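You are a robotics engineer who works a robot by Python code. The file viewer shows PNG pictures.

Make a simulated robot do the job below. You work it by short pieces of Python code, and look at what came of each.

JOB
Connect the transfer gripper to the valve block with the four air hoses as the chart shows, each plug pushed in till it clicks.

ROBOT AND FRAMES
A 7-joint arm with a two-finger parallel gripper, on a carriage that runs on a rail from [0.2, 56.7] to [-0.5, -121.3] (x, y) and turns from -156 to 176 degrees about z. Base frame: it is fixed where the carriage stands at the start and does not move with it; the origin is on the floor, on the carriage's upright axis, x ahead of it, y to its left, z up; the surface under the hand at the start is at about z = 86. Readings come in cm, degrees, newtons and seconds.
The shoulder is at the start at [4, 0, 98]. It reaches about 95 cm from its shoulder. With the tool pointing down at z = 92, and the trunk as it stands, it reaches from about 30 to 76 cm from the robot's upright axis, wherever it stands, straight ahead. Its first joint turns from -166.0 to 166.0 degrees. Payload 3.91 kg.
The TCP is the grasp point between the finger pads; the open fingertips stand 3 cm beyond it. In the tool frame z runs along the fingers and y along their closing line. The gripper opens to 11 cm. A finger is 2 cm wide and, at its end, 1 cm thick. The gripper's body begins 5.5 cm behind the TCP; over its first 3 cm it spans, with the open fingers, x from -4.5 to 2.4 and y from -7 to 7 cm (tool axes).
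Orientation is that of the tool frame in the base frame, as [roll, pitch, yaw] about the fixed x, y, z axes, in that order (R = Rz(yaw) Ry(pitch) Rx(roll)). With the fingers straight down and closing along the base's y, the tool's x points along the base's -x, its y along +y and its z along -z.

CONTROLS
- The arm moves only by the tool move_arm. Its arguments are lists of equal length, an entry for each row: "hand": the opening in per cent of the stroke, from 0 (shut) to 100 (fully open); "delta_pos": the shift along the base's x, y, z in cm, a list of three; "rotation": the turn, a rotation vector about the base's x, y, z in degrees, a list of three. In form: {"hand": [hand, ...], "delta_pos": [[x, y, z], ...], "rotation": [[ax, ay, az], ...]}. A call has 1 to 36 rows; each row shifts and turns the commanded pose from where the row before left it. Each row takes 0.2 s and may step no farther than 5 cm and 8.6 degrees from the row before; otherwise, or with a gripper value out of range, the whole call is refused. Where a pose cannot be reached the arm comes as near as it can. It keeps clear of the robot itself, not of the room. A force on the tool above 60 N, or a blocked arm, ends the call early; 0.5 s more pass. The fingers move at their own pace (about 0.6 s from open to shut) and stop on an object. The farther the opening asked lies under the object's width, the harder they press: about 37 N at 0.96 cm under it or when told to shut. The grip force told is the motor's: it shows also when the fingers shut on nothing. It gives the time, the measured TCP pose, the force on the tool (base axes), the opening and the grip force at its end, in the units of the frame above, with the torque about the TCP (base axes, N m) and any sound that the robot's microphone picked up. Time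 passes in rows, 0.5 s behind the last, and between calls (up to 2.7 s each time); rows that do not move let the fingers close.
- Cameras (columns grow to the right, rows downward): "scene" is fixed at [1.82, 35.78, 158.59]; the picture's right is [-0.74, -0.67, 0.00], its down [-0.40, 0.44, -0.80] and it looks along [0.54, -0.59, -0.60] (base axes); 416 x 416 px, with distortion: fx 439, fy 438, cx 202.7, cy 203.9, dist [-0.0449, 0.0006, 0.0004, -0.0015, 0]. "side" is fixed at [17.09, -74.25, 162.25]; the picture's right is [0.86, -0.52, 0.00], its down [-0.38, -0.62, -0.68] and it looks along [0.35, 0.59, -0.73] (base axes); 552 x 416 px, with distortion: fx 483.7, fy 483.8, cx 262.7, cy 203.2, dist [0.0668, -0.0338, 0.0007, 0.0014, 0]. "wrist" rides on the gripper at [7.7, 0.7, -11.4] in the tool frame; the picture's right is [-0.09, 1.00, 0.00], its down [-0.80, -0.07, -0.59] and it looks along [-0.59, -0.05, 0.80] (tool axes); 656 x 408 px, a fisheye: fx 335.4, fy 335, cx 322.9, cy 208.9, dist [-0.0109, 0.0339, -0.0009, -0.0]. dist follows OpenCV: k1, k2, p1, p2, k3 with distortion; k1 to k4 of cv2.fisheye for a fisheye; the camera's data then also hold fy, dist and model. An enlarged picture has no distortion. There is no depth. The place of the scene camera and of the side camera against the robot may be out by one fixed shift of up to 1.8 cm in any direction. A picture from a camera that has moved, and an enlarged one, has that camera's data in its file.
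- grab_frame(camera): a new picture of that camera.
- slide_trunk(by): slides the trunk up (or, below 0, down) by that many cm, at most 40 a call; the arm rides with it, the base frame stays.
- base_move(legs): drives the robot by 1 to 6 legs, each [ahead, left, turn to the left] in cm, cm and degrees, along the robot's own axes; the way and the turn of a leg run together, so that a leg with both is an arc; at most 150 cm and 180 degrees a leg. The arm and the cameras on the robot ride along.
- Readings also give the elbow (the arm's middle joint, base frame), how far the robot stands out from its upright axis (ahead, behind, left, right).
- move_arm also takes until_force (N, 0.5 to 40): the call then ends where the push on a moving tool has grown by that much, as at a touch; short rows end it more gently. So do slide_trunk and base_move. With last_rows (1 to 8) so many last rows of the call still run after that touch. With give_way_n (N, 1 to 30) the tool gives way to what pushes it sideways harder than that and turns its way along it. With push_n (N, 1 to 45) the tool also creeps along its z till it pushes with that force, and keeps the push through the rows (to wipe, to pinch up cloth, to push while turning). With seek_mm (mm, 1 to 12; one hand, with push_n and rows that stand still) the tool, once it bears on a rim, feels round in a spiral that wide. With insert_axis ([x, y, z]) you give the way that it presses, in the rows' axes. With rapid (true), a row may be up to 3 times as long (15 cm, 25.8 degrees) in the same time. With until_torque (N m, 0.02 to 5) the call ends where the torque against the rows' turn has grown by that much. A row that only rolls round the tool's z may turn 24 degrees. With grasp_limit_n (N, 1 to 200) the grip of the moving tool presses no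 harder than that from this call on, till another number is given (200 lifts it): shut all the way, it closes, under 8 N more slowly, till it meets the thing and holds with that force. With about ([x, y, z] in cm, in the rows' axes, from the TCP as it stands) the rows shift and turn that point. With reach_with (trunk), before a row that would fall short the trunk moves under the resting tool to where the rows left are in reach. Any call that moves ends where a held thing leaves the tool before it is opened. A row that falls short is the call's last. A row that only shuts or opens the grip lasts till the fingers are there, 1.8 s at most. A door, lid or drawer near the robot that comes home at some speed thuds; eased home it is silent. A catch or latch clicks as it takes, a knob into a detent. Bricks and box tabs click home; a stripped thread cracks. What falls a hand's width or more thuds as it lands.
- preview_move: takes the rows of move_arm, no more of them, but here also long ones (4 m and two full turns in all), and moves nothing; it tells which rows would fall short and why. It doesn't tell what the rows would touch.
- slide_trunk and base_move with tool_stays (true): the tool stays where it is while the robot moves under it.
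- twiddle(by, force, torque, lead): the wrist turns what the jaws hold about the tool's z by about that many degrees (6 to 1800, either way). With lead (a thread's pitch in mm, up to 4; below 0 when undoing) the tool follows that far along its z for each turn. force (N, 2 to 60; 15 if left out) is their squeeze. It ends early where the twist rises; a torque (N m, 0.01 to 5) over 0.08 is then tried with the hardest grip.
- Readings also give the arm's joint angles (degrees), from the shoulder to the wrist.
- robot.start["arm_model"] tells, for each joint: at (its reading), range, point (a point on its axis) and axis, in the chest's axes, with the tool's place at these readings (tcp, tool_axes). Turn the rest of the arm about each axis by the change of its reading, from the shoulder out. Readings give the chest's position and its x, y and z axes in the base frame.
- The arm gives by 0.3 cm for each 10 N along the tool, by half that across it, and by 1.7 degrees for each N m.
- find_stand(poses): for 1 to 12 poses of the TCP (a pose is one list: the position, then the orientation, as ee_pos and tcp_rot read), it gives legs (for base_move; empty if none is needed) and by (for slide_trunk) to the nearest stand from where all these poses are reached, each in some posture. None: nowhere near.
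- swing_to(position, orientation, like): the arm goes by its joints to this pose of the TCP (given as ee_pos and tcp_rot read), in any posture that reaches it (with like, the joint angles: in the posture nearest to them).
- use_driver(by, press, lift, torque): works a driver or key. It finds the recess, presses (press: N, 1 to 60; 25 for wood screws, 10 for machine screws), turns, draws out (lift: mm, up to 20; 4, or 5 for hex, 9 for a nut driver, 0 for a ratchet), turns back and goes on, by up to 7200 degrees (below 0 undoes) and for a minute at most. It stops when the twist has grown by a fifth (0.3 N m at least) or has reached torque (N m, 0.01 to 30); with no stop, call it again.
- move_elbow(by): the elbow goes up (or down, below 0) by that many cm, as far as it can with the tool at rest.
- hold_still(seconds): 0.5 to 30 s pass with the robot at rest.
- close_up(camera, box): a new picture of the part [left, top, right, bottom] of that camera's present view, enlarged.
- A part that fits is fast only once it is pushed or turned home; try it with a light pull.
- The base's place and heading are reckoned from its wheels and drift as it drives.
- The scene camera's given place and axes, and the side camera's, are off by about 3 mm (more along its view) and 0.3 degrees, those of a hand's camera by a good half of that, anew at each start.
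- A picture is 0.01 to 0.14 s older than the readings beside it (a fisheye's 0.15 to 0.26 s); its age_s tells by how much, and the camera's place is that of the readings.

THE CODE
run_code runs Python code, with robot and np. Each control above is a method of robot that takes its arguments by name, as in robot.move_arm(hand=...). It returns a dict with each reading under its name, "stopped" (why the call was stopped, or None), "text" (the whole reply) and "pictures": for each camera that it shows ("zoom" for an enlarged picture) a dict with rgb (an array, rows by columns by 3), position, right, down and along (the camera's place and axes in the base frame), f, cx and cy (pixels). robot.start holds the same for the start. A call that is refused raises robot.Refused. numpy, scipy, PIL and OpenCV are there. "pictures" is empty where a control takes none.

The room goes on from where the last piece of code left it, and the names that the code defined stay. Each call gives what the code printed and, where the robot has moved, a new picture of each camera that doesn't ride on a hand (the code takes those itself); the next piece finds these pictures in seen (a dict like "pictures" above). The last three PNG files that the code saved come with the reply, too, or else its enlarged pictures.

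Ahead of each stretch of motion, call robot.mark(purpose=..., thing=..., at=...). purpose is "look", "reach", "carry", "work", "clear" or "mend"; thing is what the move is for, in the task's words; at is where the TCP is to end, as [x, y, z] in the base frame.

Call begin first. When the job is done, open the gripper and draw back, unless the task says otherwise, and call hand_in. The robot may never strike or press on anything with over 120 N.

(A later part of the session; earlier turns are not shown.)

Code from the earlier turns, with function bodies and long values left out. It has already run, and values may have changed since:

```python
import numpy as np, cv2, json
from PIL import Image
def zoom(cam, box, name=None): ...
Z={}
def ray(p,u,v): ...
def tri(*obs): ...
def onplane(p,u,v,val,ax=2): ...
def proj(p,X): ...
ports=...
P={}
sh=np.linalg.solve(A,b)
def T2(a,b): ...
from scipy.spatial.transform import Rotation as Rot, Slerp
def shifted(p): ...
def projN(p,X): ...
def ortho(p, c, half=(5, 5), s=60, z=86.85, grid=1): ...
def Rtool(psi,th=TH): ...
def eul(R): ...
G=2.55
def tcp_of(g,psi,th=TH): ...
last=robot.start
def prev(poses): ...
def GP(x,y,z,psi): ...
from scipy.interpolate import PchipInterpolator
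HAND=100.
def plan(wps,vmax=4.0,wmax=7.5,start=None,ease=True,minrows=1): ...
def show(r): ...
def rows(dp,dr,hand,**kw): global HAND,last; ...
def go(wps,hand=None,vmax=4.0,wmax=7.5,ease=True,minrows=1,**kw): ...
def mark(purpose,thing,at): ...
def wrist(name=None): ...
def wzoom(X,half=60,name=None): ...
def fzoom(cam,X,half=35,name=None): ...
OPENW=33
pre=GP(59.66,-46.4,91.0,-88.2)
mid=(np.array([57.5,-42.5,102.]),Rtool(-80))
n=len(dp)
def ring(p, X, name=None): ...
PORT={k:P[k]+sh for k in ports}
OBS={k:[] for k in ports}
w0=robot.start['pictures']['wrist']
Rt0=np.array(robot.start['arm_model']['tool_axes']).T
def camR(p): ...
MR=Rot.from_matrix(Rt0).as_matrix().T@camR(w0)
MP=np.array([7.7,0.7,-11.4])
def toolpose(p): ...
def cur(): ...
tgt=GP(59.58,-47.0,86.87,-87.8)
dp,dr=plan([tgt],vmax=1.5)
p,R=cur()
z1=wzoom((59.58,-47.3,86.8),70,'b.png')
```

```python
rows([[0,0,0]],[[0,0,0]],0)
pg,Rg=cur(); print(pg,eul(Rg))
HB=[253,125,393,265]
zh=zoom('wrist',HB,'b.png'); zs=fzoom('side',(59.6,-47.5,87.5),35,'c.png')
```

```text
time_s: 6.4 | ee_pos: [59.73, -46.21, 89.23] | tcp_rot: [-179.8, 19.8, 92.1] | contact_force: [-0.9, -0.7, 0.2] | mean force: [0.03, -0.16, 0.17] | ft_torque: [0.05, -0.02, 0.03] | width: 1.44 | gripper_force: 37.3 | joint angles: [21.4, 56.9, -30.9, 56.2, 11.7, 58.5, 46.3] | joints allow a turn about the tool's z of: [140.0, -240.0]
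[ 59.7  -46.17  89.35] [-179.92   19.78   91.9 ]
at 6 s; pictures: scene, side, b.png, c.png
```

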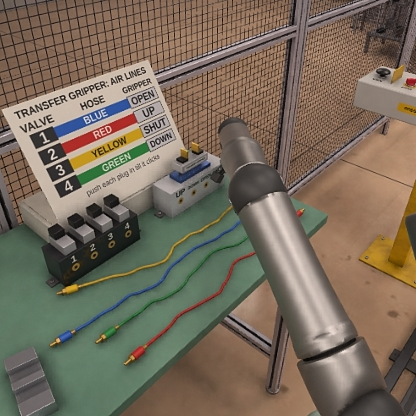

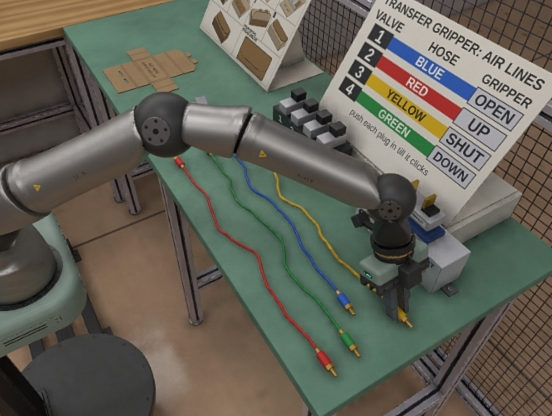

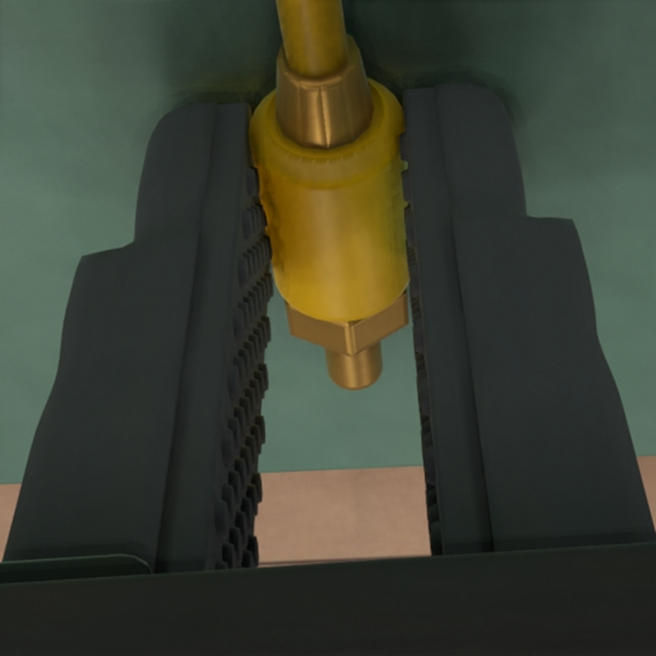

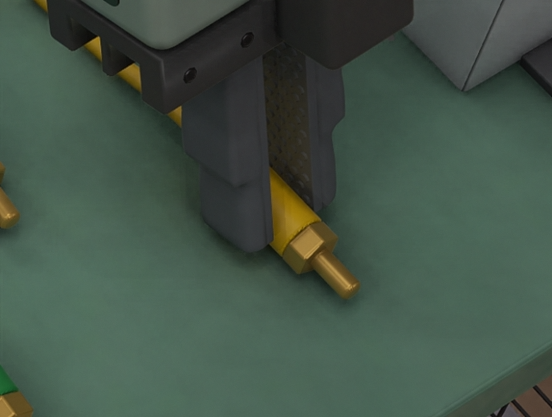

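```python
REF=zh; REFpose=(pg,Rg)
far=GP(47,-56.5,97.5,-62)
mark('carry','yellow hose, gripper-side plug',tcp_of((63,-43.4,90),0))
wps=[GP(58.5,-48.5,92.5,-86),far]
print(prev(wps)['text'])
go(wps,vmax=2.5)
z=fzoom('scene',(62,0,86.8),60,'a.png')
Image.fromarray(ortho(z,(61,0),(9,12),30,z=86.8,grid=2)).save('b.png')
zoom('wrist',HB,'c.png')
```

```text
every row is in reach
time_s: 9.1 | ee_pos: [46.56, -55.88, 99.92] | tcp_rot: [-180.0, 20.3, 118.3] | contact_force: [0.3, 0.3, 0.1] | ft_torque: [-0.02, 0.02, -0.01] | width: 1.44 | gripper_force: 37.5 | joint angles: [40.4, 41.4, -20.8, 64.7, 13.2, 55.9, 2.3] | joints allow a turn about the tool's z of: [190.0, -200.0]
at 9 s; pictures: scene, side, a.png, b.png, c.png
```

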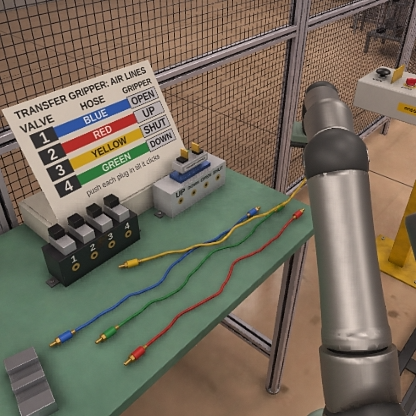

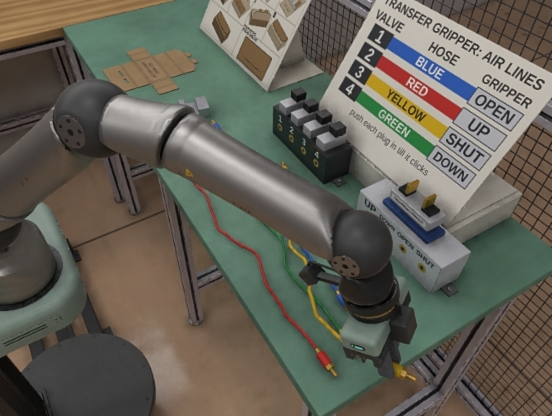

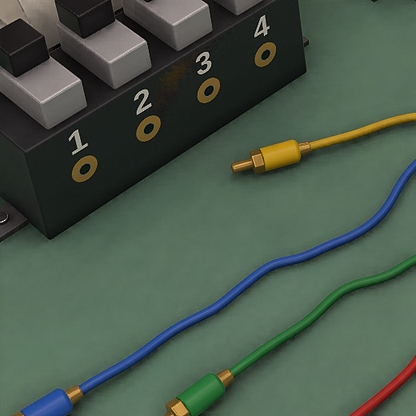

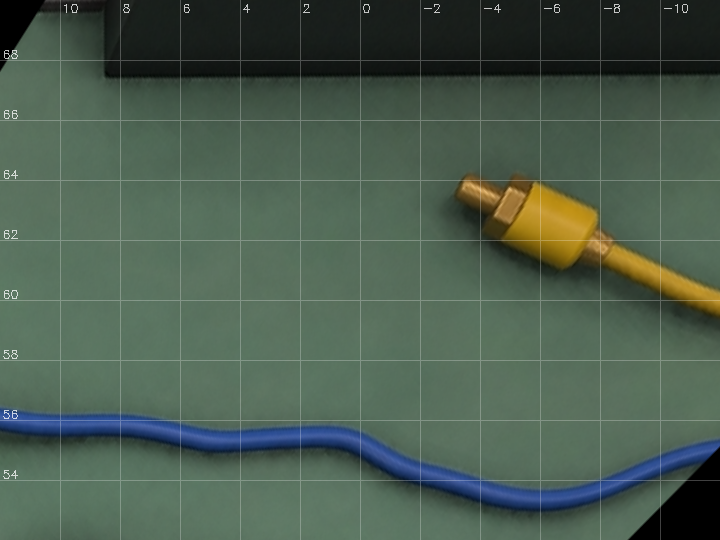

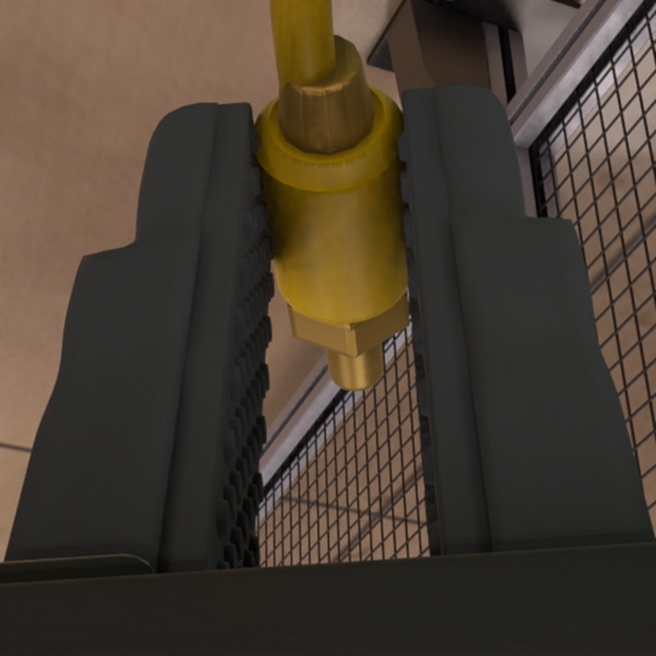

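```python
wps=[GP(55,-52.5,96.5,-35),GP(61,-45.5,92.3,-6),GP(63.2,-43.45,89.95,0)]
go(wps,vmax=2.5)
pw=wrist('a.png'); zh=zoom('wrist',HB,'b.png'); zs=fzoom('side',(66.5,-43.4,90),30,'c.png')
p,R=cur(); print(p,eul(R),p+G*R[:,2])
```

```text
time_s: 11.7 | ee_pos: [62.74, -43.47, 92.55] | tcp_rot: [180.0, 20.0, 179.9] | contact_force: [0.2, -0.2, -0.8] | ft_torque: [0.01, 0.01, 0.01] | width: 1.44 | gripper_force: 36.3 | joint angles: [40.8, 51.2, 1.5, 56.2, 13.7, 57.8, -45.8] | joints allow a turn about the tool's z of: [230.0, -150.0]
[ 62.67 -43.38  92.48] [179.89  19.85 179.86] [ 63.54 -43.37  90.08]
at 14 s; pictures: scene, side, a.png, b.png, c.png
```

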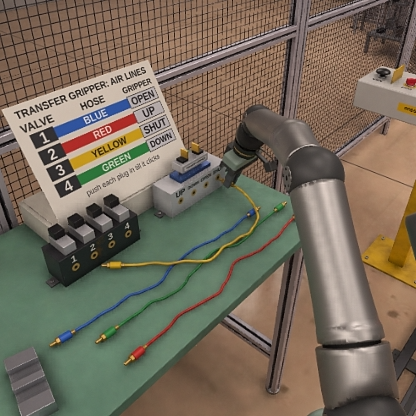

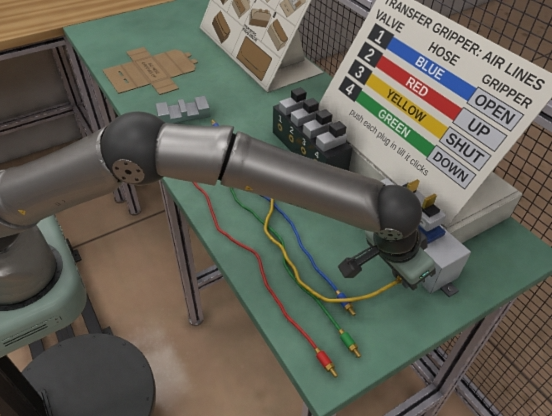

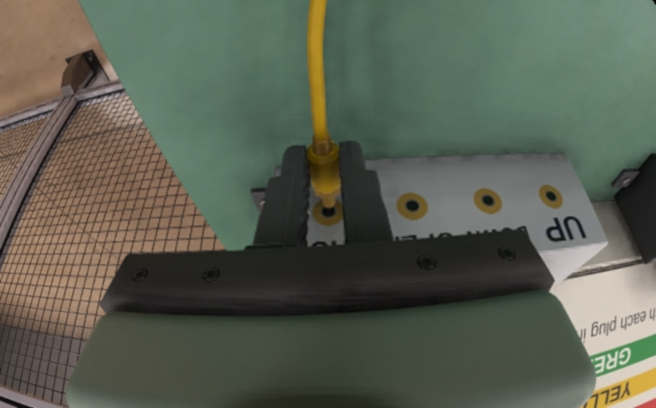

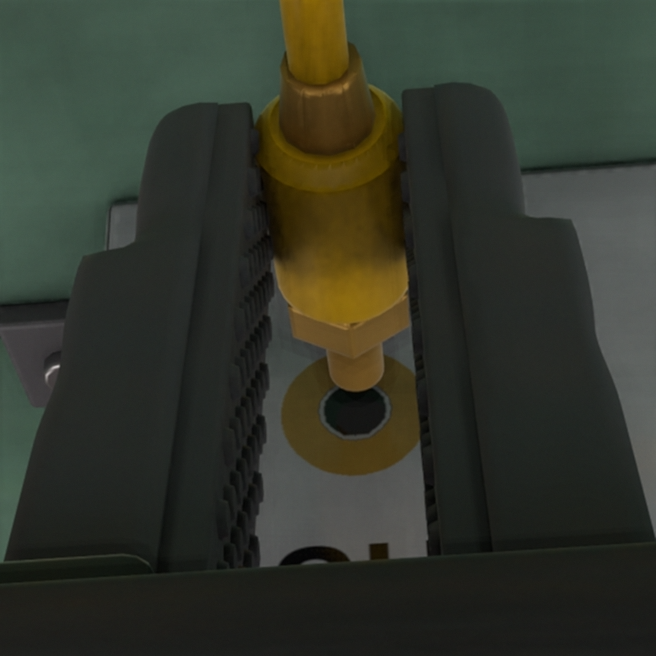

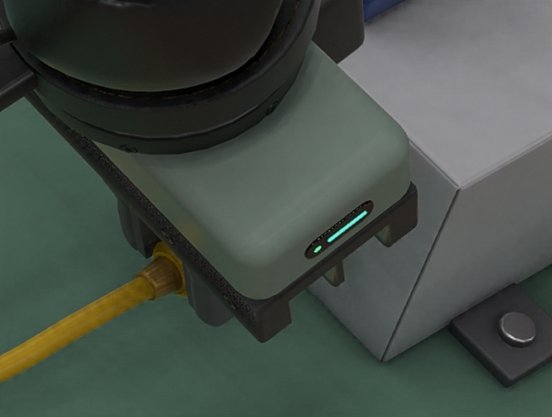

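```python
from scipy.optimize import least_squares
obs=[(zh,356,410,0)]
for i,k in enumerate(['OPEN','DOWN','UP']):
    z=wzoom(PORT[k],35); e=ring(z,PORT[k]); obs.append((z,e[0][0],e[0][1],i+1)); print(k,e,onplane(z,*e[0],68.0,0))
print('SHUT',onplane(zh,356,410,68.0,0))
def fitrow(obs,x0,sp=5.0):
    def f(q): return np.concatenate([(proj(z,q[:3]+i*sp*np.array([0,1,0]))-(u,v))/z['f']*20 for z,u,v,i in obs])
    s=least_squares(f,x0); return s.x,s.fun
print(fitrow(obs,PORT['SHUT']))
obs1=[OBS['SHUT'][0]+(0,),OBS['OPEN'][0]+(1,)]
print(fitrow(obs1,PORT['SHUT'])); print(fitrow(obs+obs1,PORT['SHUT']))
z=fzoom('scene',(65,-2,86.8),40,'a.png')
Image.fromarray(ortho(z,(63,-2),(6,8),45,z=86.8,grid=1)).save('b.png')
zc=fzoom('scene',(66.5,-43.4,90),30,'c.png')
```

```text
OPEN ((315.557373046875, 328.7491760253906), (197.7529754638672, 247.46566772460938), 102.66828155517578) [ 68.   -38.4   89.98]
DOWN ((309.4367980957031, 327.7872009277344), (185.7007293701172, 264.51177978515625), 109.74581909179688) [ 68.   -33.44  90.  ]
UP ((300.0686950683594, 334.3609313964844), (137.62171936035156, 225.25584411621094), 113.05937194824219) [ 68.   -28.49  90.02]
SHUT [ 68.   -43.35  89.92]
(array([ 68.14, -43.36,  89.89]), array([-0.  ,  0.05,  0.01, -0.  , -0.  , -0.01, -0.  , -0.03]))
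(array([ 67.9 , -43.6 ,  89.78]), array([ 0.02,  0.01, -0.01, -0.01]))
(array([ 67.79, -43.51,  90.03]), array([-0.17, -0.02, -0.07, -0.08,  0.02, -0.1 ,  0.12, -0.13,  0.04,  0.13,  0.11, -0.02]))
at 18 s; pictures: a.png, b.png, c.png
```

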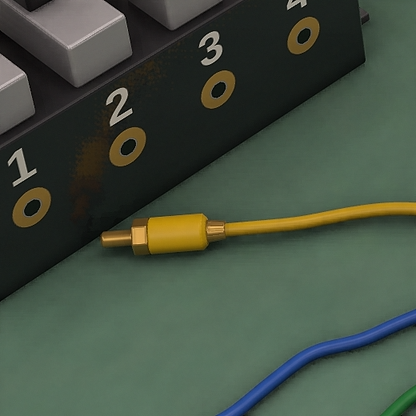

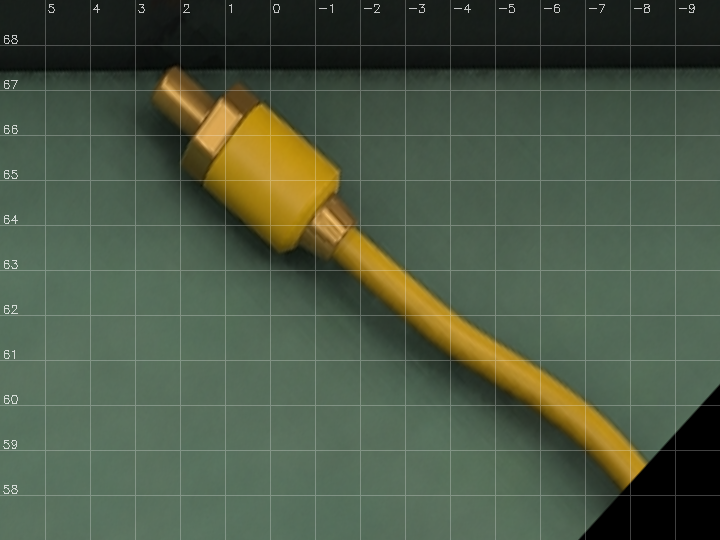

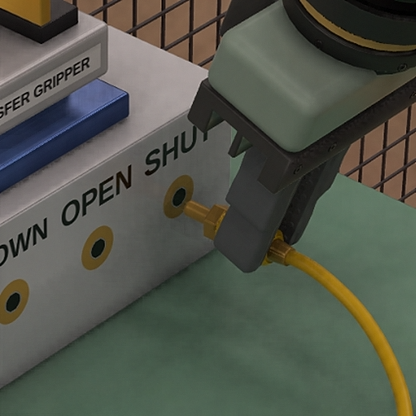

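```python
mark('work','yellow plug into SHUT',p+np.array([2.8,0,0]))
p_pre=np.array(last['ee_pos'])
dp=[[0.5,-0.04,-0.04]]+[[0.5,0,0]]+[[0.3,0,0]]*6
rows(dp,[[0,0,0]]*len(dp),0,until_force=8)
print(last['stopped'], np.array(last['ee_pos'])-p_pre)
zh=zoom('wrist',HB,'b.png'); zc=fzoom('scene',(66.5,-43.4,90),30,'c.png')
```

```text
time_s: 19.6 | ee_pos: [63.29, -43.64, 92.3] | tcp_rot: [179.9, 19.6, 179.7] | contact_force: [-0.5, -0.1, -0.5] | ft_torque: [-0.02, 0.01, -0.01] | width: 1.44 | gripper_force: 36.9 | joint angles: [40.4, 52.6, 1.2, 53.6, 13.4, 59.3, -45.0] | joints allow a turn about the tool's z of: [230.0, -140.0] | stopped in row 4: the force on the tool changed by as much as was asked; the commanded pose now lies on the row's line, as far along as the tool got
stopped in row 4: the force on the tool changed by as much as was asked; the commanded pose now lies on the row's line, as far along as the tool got [ 0.55 -0.17 -0.25]
at 20 s; pictures: scene, side, b.png, c.png
```

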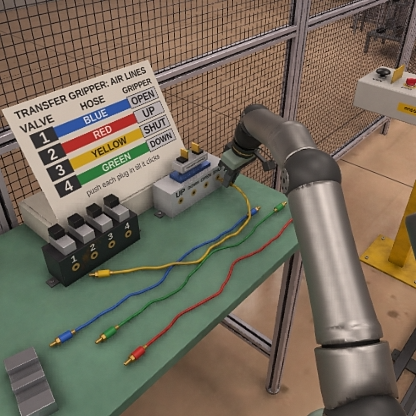

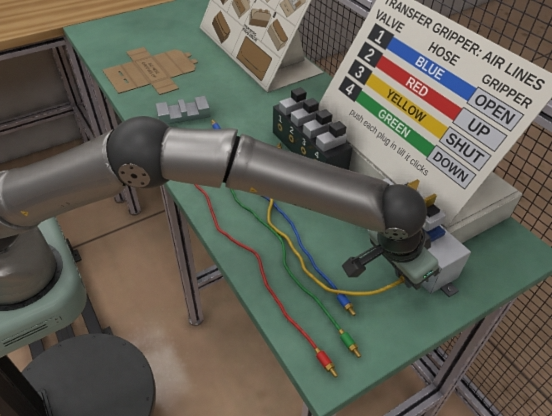

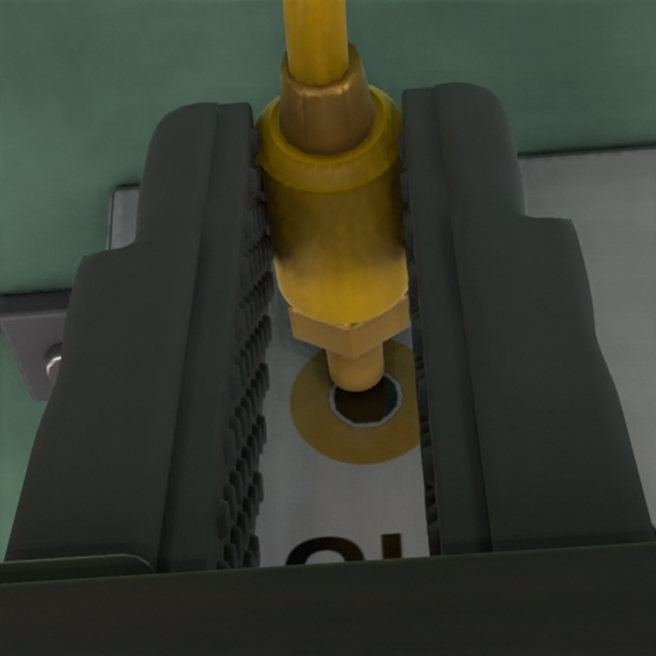

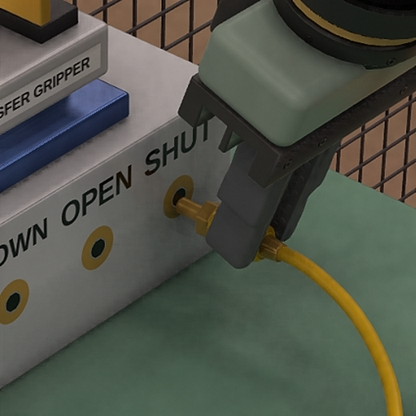

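```python
zc=fzoom('scene',(67.5,-43.4,89.9),12); 
Image.fromarray(cv2.resize(zc['rgb'],None,fx=1.5,fy=1.5,interpolation=cv2.INTER_CUBIC)).save('a.png'); print(zc['rgb'].shape,zc['f'])
zt=zoom('wrist',[303,182,353,232],'b.png'); print(zt['f'])
p,R=cur(); print(p,eul(R),p+G*R[:,2])
z=fzoom('scene',(65,2,86.8),40)
Image.fromarray(ortho(z,(63,2),(6,8),45,z=86.8,grid=1)).save('c.png')
```

```text
(416, 416, 3) 6606.5
2447.2
[ 63.29 -43.63  92.29] [179.81  19.47 179.74] [ 64.14 -43.63  89.88]
at 20 s; pictures: a.png, b.png, c.png
```

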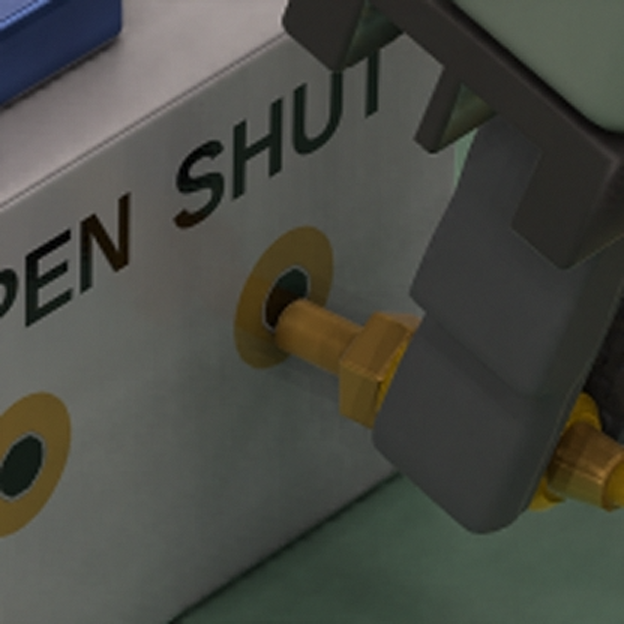

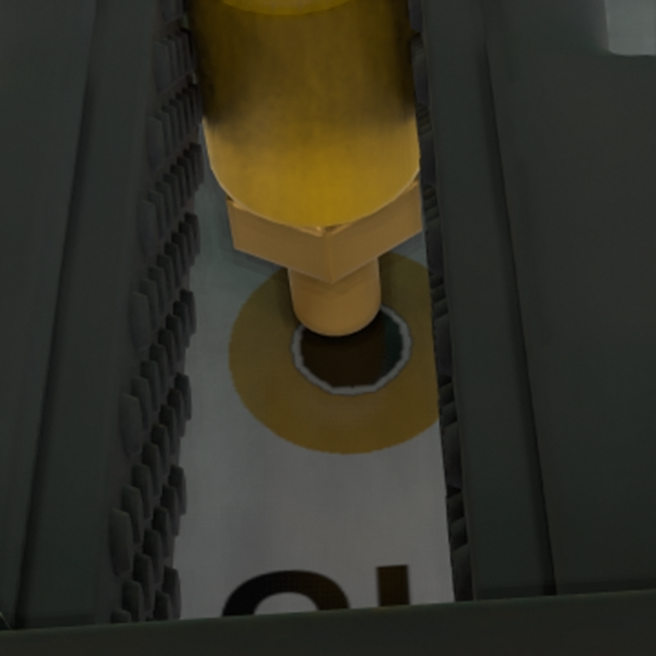

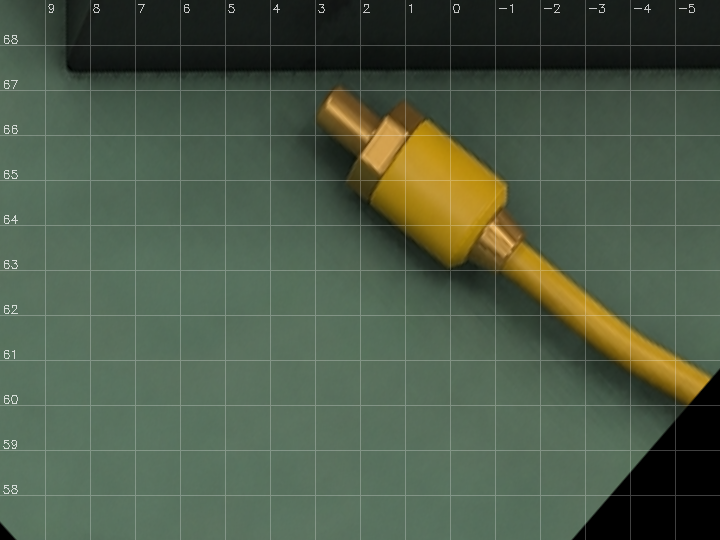

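```python
a,r=tri((zc,286/1.5,297/1.5),(zt,352,348)); b,r2=tri((zc,291/1.5,321/1.5),(zt,337,302))
print(a,r,b,r2,a-b)
print('tip in tool',R.T@(b-p))
print('port from wrist at x=68.0',onplane(zt,352,348,68.0,0), 'tip at x=67.4',onplane(zt,337,302,67.4,0))
# tip in tool from the grasp on the table
t=onplane(REF,354,369,86.84); print(t, Rg.T@(t-pg), p+R@(Rg.T@(t-pg)))
```

```text
[ 68.28 -43.48  89.81] [0.07, 0.07] [ 68.27 -43.58  89.39] [0.08, 0.08] [0.02 0.1  0.42]
tip in tool [-3.73  0.06  4.39]
port from wrist at x=68.0 [ 68.   -43.45  89.92] tip at x=67.4 [ 67.4  -43.53  89.9 ]
[ 59.91 -50.46  86.84] [-3.2   0.07  3.81] [ 67.57 -43.57  89.76]
at 20 s; pictures: none, as the robot has not moved
```

```python
mark('mend','yellow plug into SHUT',p+np.array([-0.2,0.1,0.4]))
rows([[-0.25,0.03,0.1],[0,0.07,0.3]],[[0,0,0]]*2,0)
def two(port,cam='scene',half=12):
    zc=fzoom(cam,port-np.array([0.7,0,0]),half); s=656/zc['rgb'].shape[0]
    zc=dict(zc); zc['rgb']=cv2.resize(zc['rgb'],None,fx=s,fy=s,interpolation=cv2.INTER_CUBIC); zc['f']*=s; zc['cx']=(zc['cx']+.5)*s-.5; zc['cy']=(zc['cy']+.5)*s-.5
    Image.fromarray(zc['rgb']).save('a.png')
    zt=zoom('wrist',[303,182,353,232],'b.png'); return zc,zt
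zc,zt=two(PORT['SHUT'])
p,R=cur(); print(p,eul(R),p+G*R[:,2])
```

```text
time_s: 20.3 | ee_pos: [62.95, -43.48, 92.85] | tcp_rot: [179.9, 19.7, 179.7] | contact_force: [-0.3, -0.1, -0.1] | ft_torque: [-0.02, -0.01, -0.01] | width: 1.44 | gripper_force: 36.6 | joint angles: [40.4, 51.9, 1.3, 54.3, 13.4, 59.2, -45.0] | joints allow a turn about the tool's z of: [230.0, -140.0]
[ 62.93 -43.51  92.91] [179.89  19.47 179.8 ] [ 63.78 -43.51  90.5 ]
at 20 s; pictures: scene, side, a.png, b.png
```

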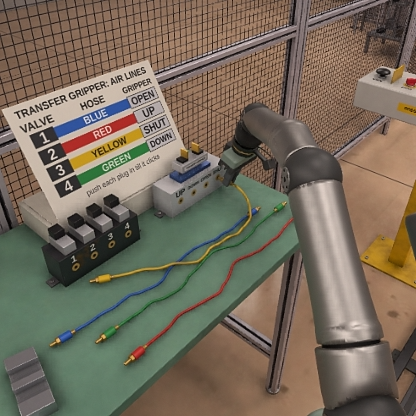

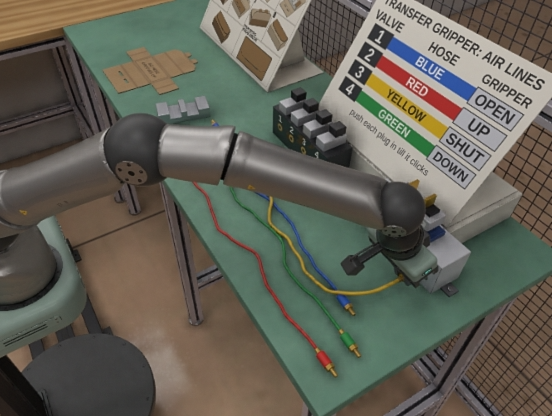

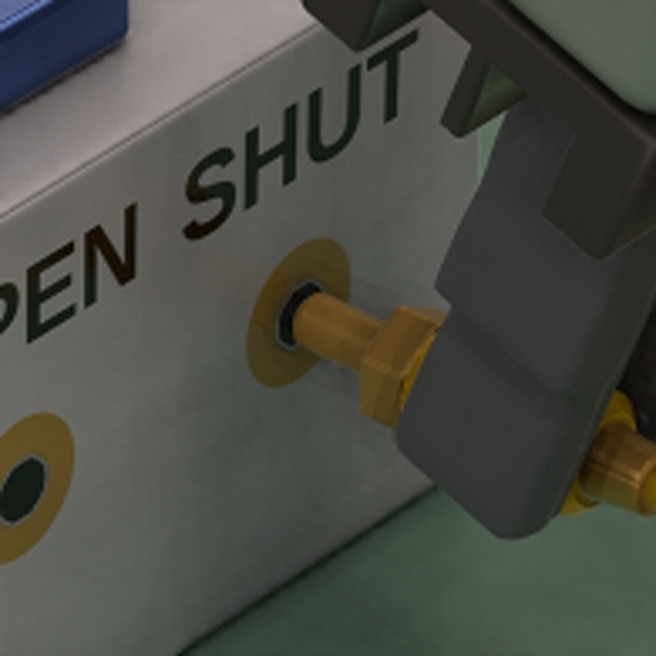

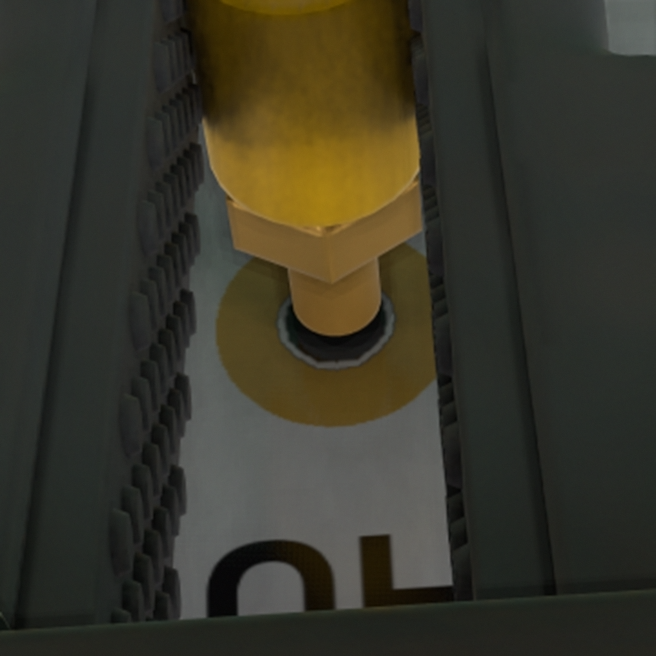

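```python
mark('work','yellow plug into SHUT',p+np.array([1.9,0,0]))
p_pre=np.array(last['ee_pos']); p_preC=p.copy()
dp=[[0.25,0.02,0.04]]*2+[[0.25,0,0]]*7
rows(dp,[[0,0,0]]*len(dp),0,until_force=14)
print(np.array(last['ee_pos'])-p_pre)
zc,zt=two(PORT['SHUT'])
p,R=cur(); print(p,eul(R),p+G*R[:,2])
```

```text
time_s: 22.7 | ee_pos: [64.31, -43.48, 92.83] | tcp_rot: [180.0, 19.3, 179.7] | contact_force: [-0.1, -1.9, -2.3] | ft_torque: [-0.03, 0.03, -0.12] | width: 1.41 | gripper_force: 37.0 | joint angles: [39.5, 54.3, 0.9, 49.5, 12.9, 61.5, -43.5] | joints allow a turn about the tool's z of: [230.0, -140.0] | stopped in row 9: the force on the tool changed by as much as was asked; the commanded pose now lies on the row's line, as far along as the tool got
[ 1.36  0.   -0.02]
[ 64.35 -43.64  92.74] [179.93  19.22 179.59] [ 65.19 -43.64  90.33]
at 23 s; pictures: scene, side, a.png, b.png
```

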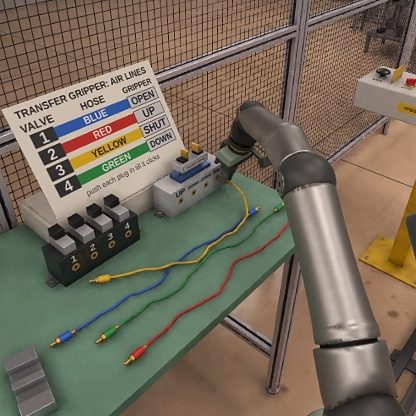

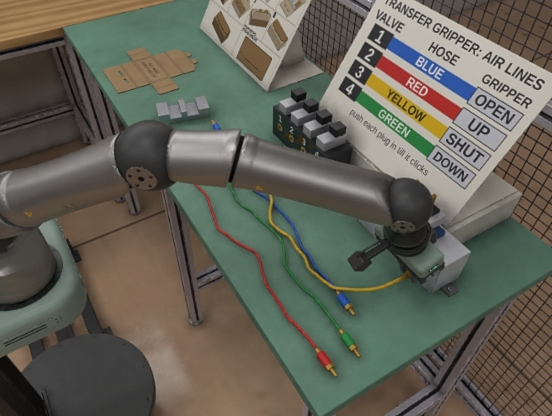

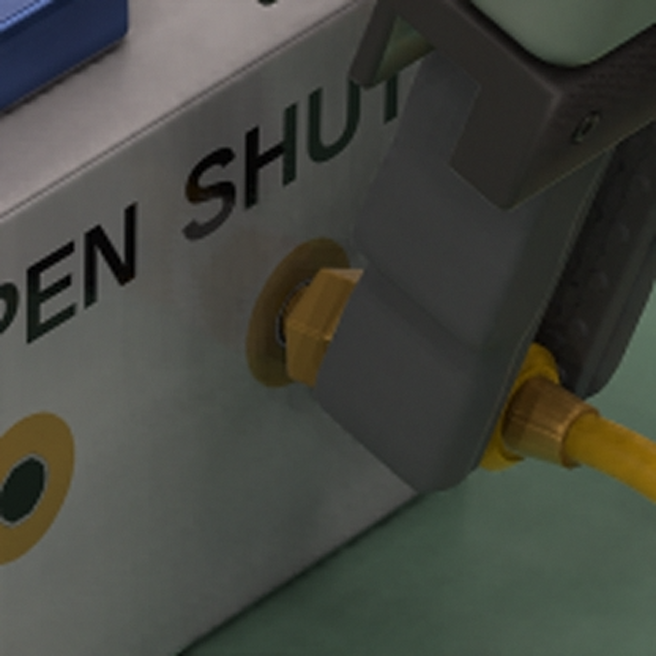

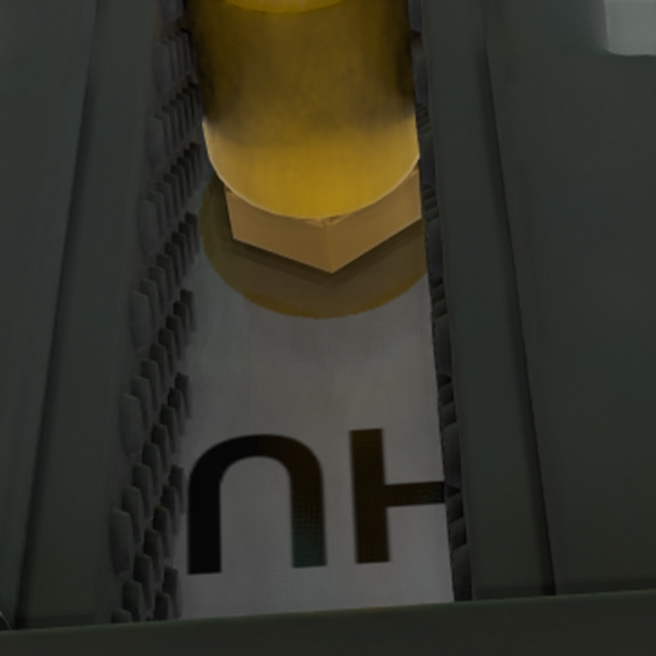

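```python
dp=[[0.15,0,0]]*9
rows(dp,[[0,0,0]]*len(dp),0,until_force=28)
print(last['text']); print(np.array(last['ee_pos'])-p_pre)
zc,zt=two(PORT['SHUT'])
p,R=cur(); print(p,eul(R),p+G*R[:,2])
```

```text
time_s: 24.8 | ee_pos: [64.78, -43.47, 92.73] | tcp_rot: [179.9, 18.6, 179.9] | contact_force: [-22.1, 0.9, -2.2] | ft_torque: [0.11, 0.56, 0.1] | width: 1.41 | gripper_force: 36.7 | joint angles: [38.9, 56.3, 0.5, 45.7, 12.3, 63.9, -42.6] | joints allow a turn about the tool's z of: [230.0, -140.0] | heard: snap
time_s: 24.8
ee_pos: [64.78, -43.47, 92.73]
tcp_rot: [179.9, 18.6, 179.9]
contact_force: [-22.1, 0.9, -2.2]
ft_torque: [0.11, 0.56, 0.1]
width: 1.41
gripper_force: 36.7
joint angles: [38.9, 56.3, 0.5, 45.7, 12.3, 63.9, -42.6]
elbow: [30.42, -20.74, 115.82]
joints allow a turn about the tool's z of: [230.0, -140.0]
trunk travel left (down, up): [-42.5, 16.5]
robot x, y, heading: [-0.1, 0.2, -0.0]
stands out: [67.2, 20.9, 77.8, 142.3]
chest position: [-0.12, -0.04, 97.93]
chest axes: [[1.0, -0.0003, 0.0013], [0.0003, 1.0, 0.0], [-0.0013, 0.0, 1.0]]
heard: snap
[ 1.83  0.01 -0.12]
[ 64.82 -43.68  92.68] [179.87  18.5  179.83] [ 65.63 -43.67  90.26]
at 25 s; pictures: scene, side, a.png, b.png
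```

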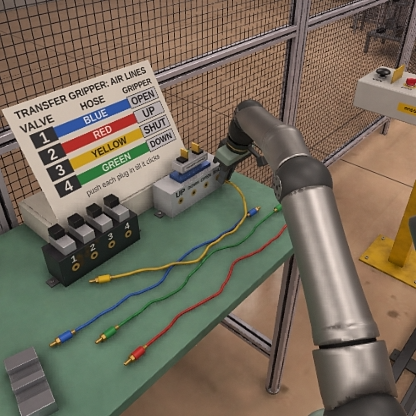

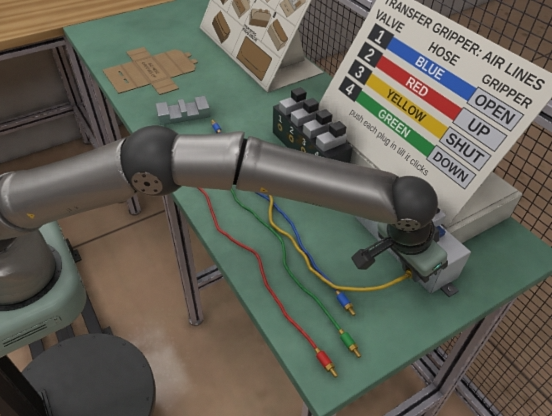

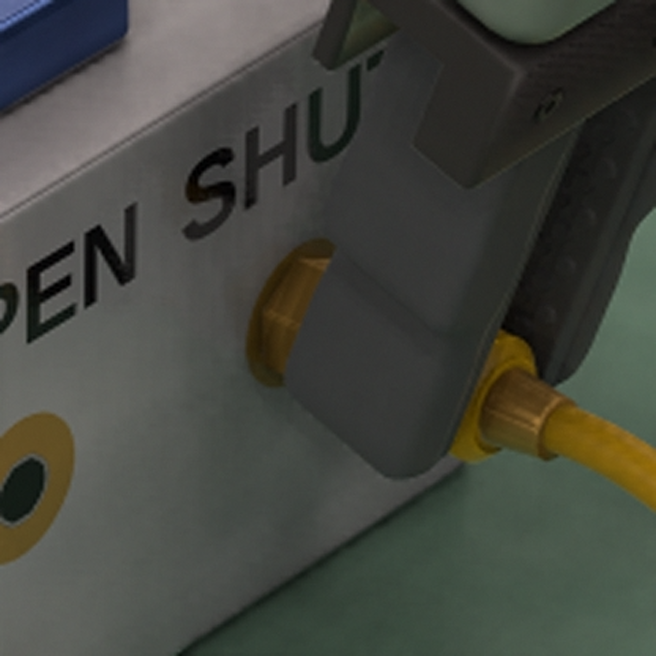

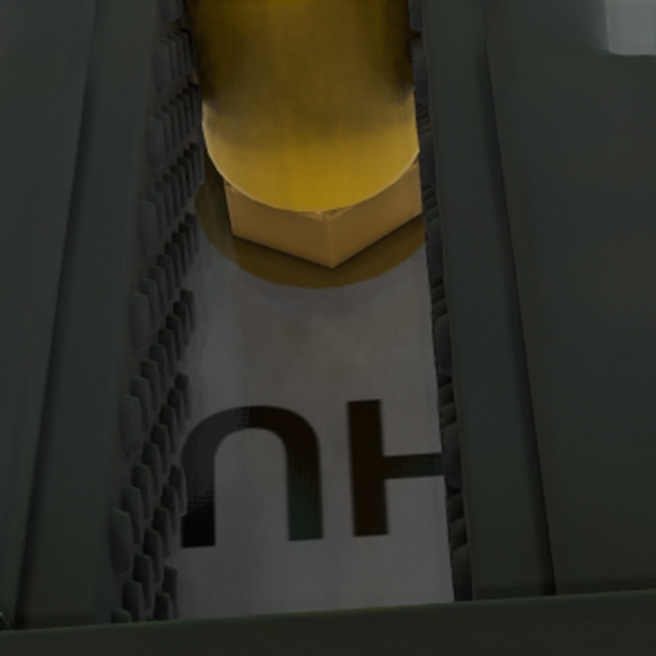

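```python
mark('work','yellow plug in SHUT, light pull',p+np.array([-0.2,0,0]))
dp=[[-0.45,0,0],[-0.4,0,0],[-0.25,0,0],[0,0,0],[0,0,0]]
rows(dp,[[0,0,0]]*len(dp),0)
zc,zt=two(PORT['SHUT'])
p,R=cur(); print(p,eul(R),p+G*R[:,2])
z=fzoom('scene',(65,2,86.8),40)
Image.fromarray(ortho(z,(63,2),(6,8),45,z=86.8,grid=1)).save('c.png')
```

```text
time_s: 25.8 | ee_pos: [64.81, -43.53, 92.78] | tcp_rot: [-179.7, 20.0, 179.8] | contact_force: [4.3, -3.8, -6.3] | mean force: [3.68, -4.11, -5.04] | ft_torque: [-0.07, 0.05, -0.18] | width: 1.41 | gripper_force: 37.8 | joint angles: [39.3, 54.6, 1.0, 49.1, 12.9, 60.9, -43.3] | joints allow a turn about the tool's z of: [230.0, -140.0]
[ 64.83 -43.52  92.78] [-179.65   19.89  179.69] [ 65.7  -43.54  90.39]
at 26 s; pictures: scene, side, a.png, b.png, c.png
```

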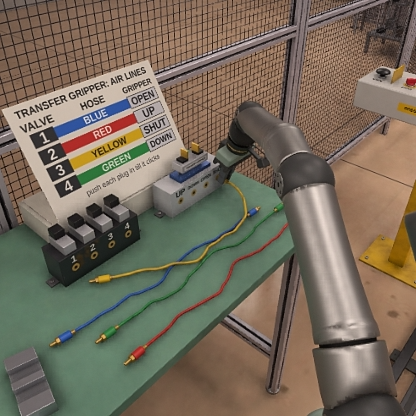

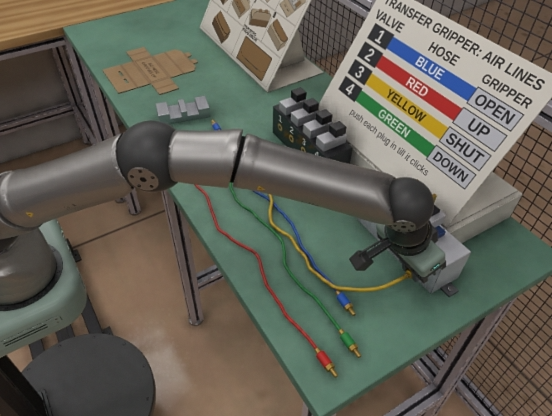

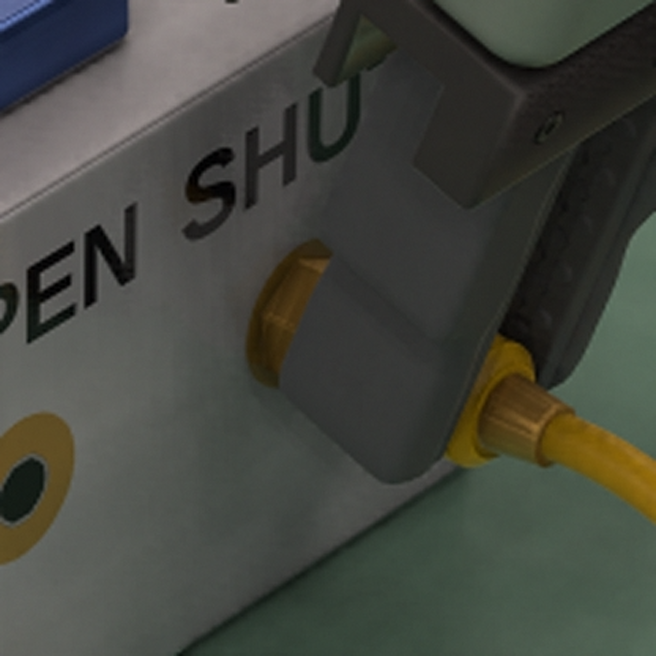

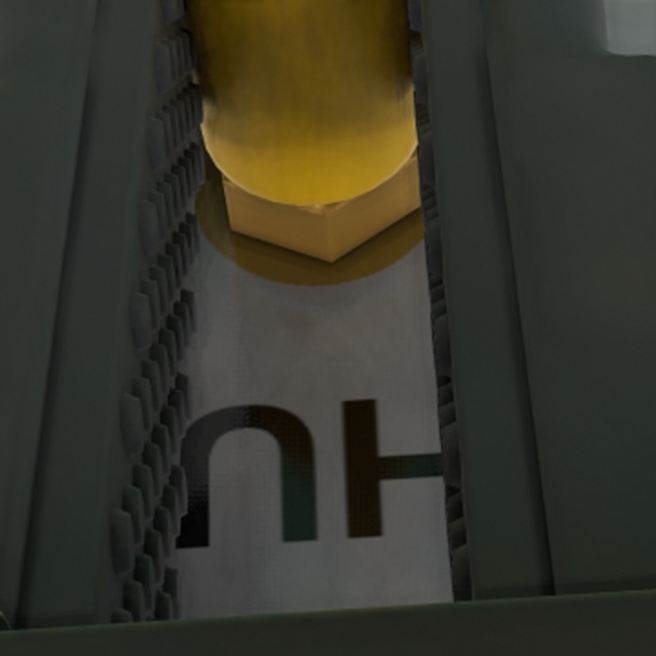

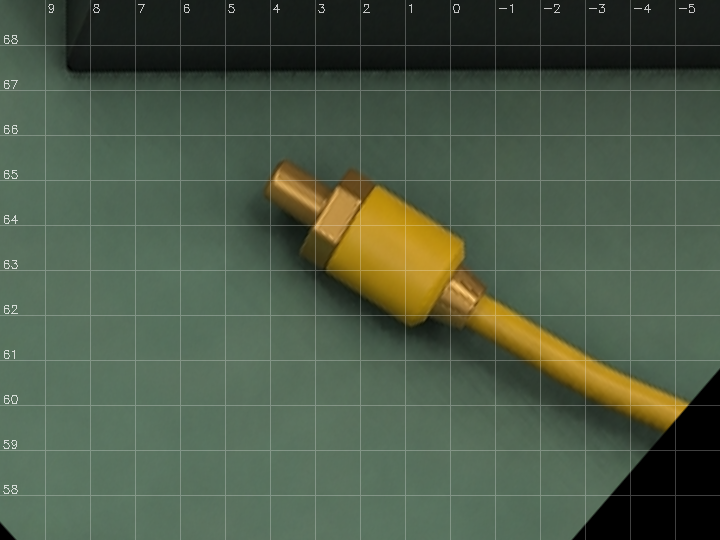

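```python
SEAT={'SHUT':p+G*R[:,2]}
mark('clear','yellow plug in SHUT',tcp_of((63.5,-42.5,95),0))
rows([[0.1,0,0]],[[0,0,0]],OPENW)
gL=np.array([63.15,1.15,86.9])
mark('reach','yellow hose, valve-side plug',tcp_of(gL,44))
wps=[GP(64.3,-43.3,94.5,0),GP(61,-35,98,6),GP(60.5,-8,96.5,36),GP(62.6,0.6,91,44)]
print(prev(wps+[GP(*gL,44)])['text'])
go(wps,vmax=4)
w=wrist('a.png'); z1=wzoom(gL,70)
Image.fromarray(ortho(z1,gL,(5,5),60,z=86.85)).save('b.png')
z=fzoom('scene',(65,2,90),50,'c.png')
p,R=cur(); print(p,eul(R),p+G*R[:,2])
```

```text
time_s: 26.6 | ee_pos: [64.78, -43.33, 93.04] | tcp_rot: [-179.8, 20.0, -179.7] | contact_force: [-0.3, 0.0, -0.1] | ft_torque: [0.02, -0.01, -0.01] | width: 3.63 | gripper_force: 0.0 | joint angles: [39.3, 54.4, 1.1, 49.3, 12.9, 61.0, -43.8] | joints allow a turn about the tool's z of: [230.0, -140.0]
every row is in reach
time_s: 30.0 | ee_pos: [61.86, -0.09, 93.31] | tcp_rot: [179.9, 20.0, -136.1] | contact_force: [-0.7, -0.6, 0.8] | ft_torque: [-0.01, 0.02, -0.01] | width: 3.63 | gripper_force: 0.0 | joint angles: [18.5, 29.0, 17.5, 96.1, 9.5, 43.0, -54.2] | joints allow a turn about the tool's z of: [260.0, -170.0]
[61.97 -0.18 93.28] [ 179.73   19.78 -136.29] [62.59  0.42 90.89]
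at 30 s; pictures: scene, side, a.png, b.png, c.png
```

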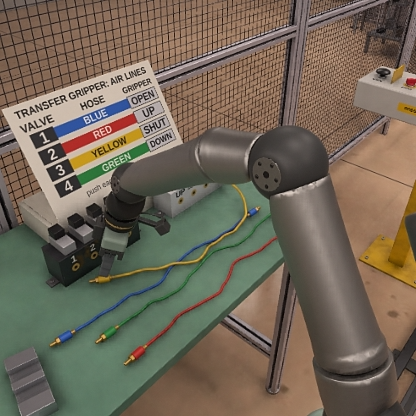

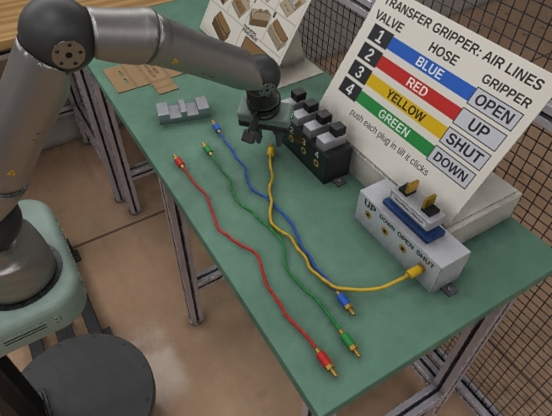

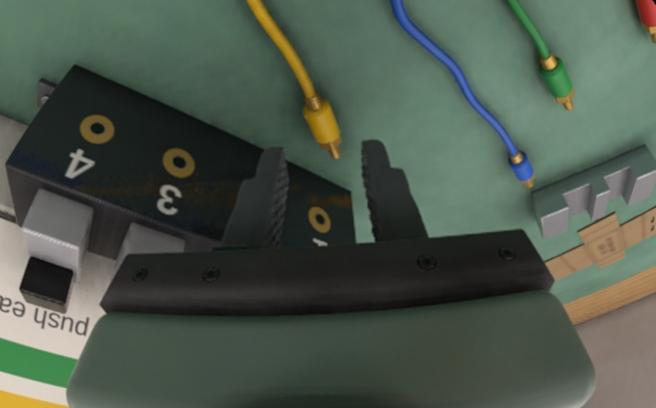

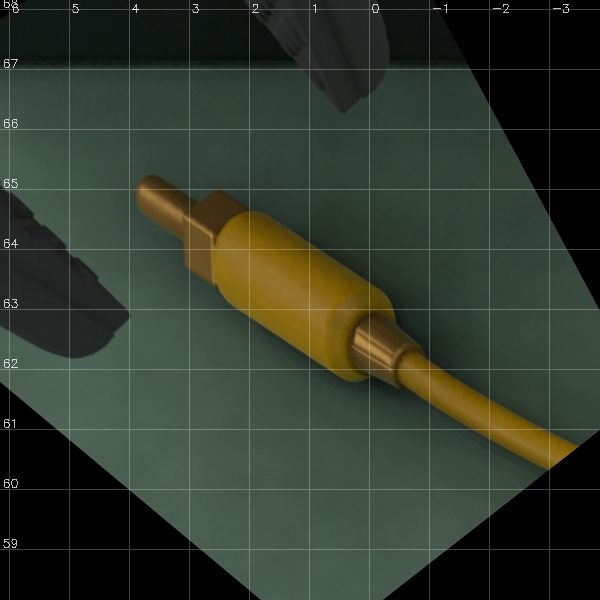

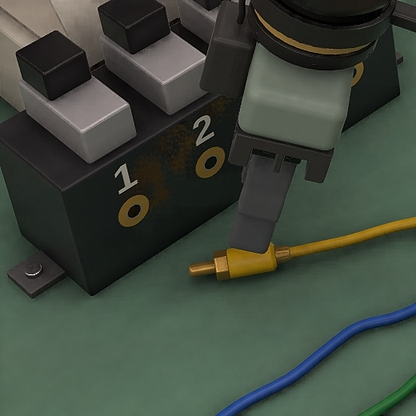

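```python
obsV=[]
for i,k in [(0,'4'),(1,'3'),(3,'1')]:
    X=PORT[k]+np.array([-0.4,0,0.2]); z=wzoom(X,35); e=ring(z,X); obsV.append((z,e[0][0],e[0][1],i)); print(k,onplane(z,*e[0],67.8,0),PORT[k])
print(fitrow(obsV,PORT['4']))
gL=np.array([63.2,1.05,86.87])
mark('reach','yellow hose, valve-side plug',tcp_of(gL,46))
go([GP(*gL,46)],vmax=1.5,until_force=5)
p,R=cur(); print(p,eul(R),p+G*R[:,2])
zh=zoom('wrist',HB,'a.png'); z=fzoom('scene',gL,25,'b.png')
```

```text
4 [ 67.8  -10.04  89.9 ] [ 68.24 -10.24  89.9 ]
3 [67.8 -5.2 89.9] [68.23 -5.23 89.86]
1 [67.8   4.47 89.89] [68.22  4.75 89.85]
(array([ 68.29, -10.13,  89.5 ]), array([ 0., -0., -0., -0.,  0.,  0.]))
time_s: 32.1 | ee_pos: [62.52, 0.52, 89.45] | tcp_rot: [-179.6, 20.4, -134.0] | contact_force: [0.5, 0.0, 0.0] | ft_torque: [-0.01, 0.0, 0.01] | width: 3.63 | gripper_force: 0.0 | joint angles: [18.4, 33.0, 18.1, 97.0, 9.1, 38.2, -56.7] | joints allow a turn about the tool's z of: [260.0, -170.0]
[62.59  0.44 89.5 ] [-179.74   20.21 -134.02] [63.21  1.06 87.11]
at 32 s; pictures: scene, side, a.png, b.png
```

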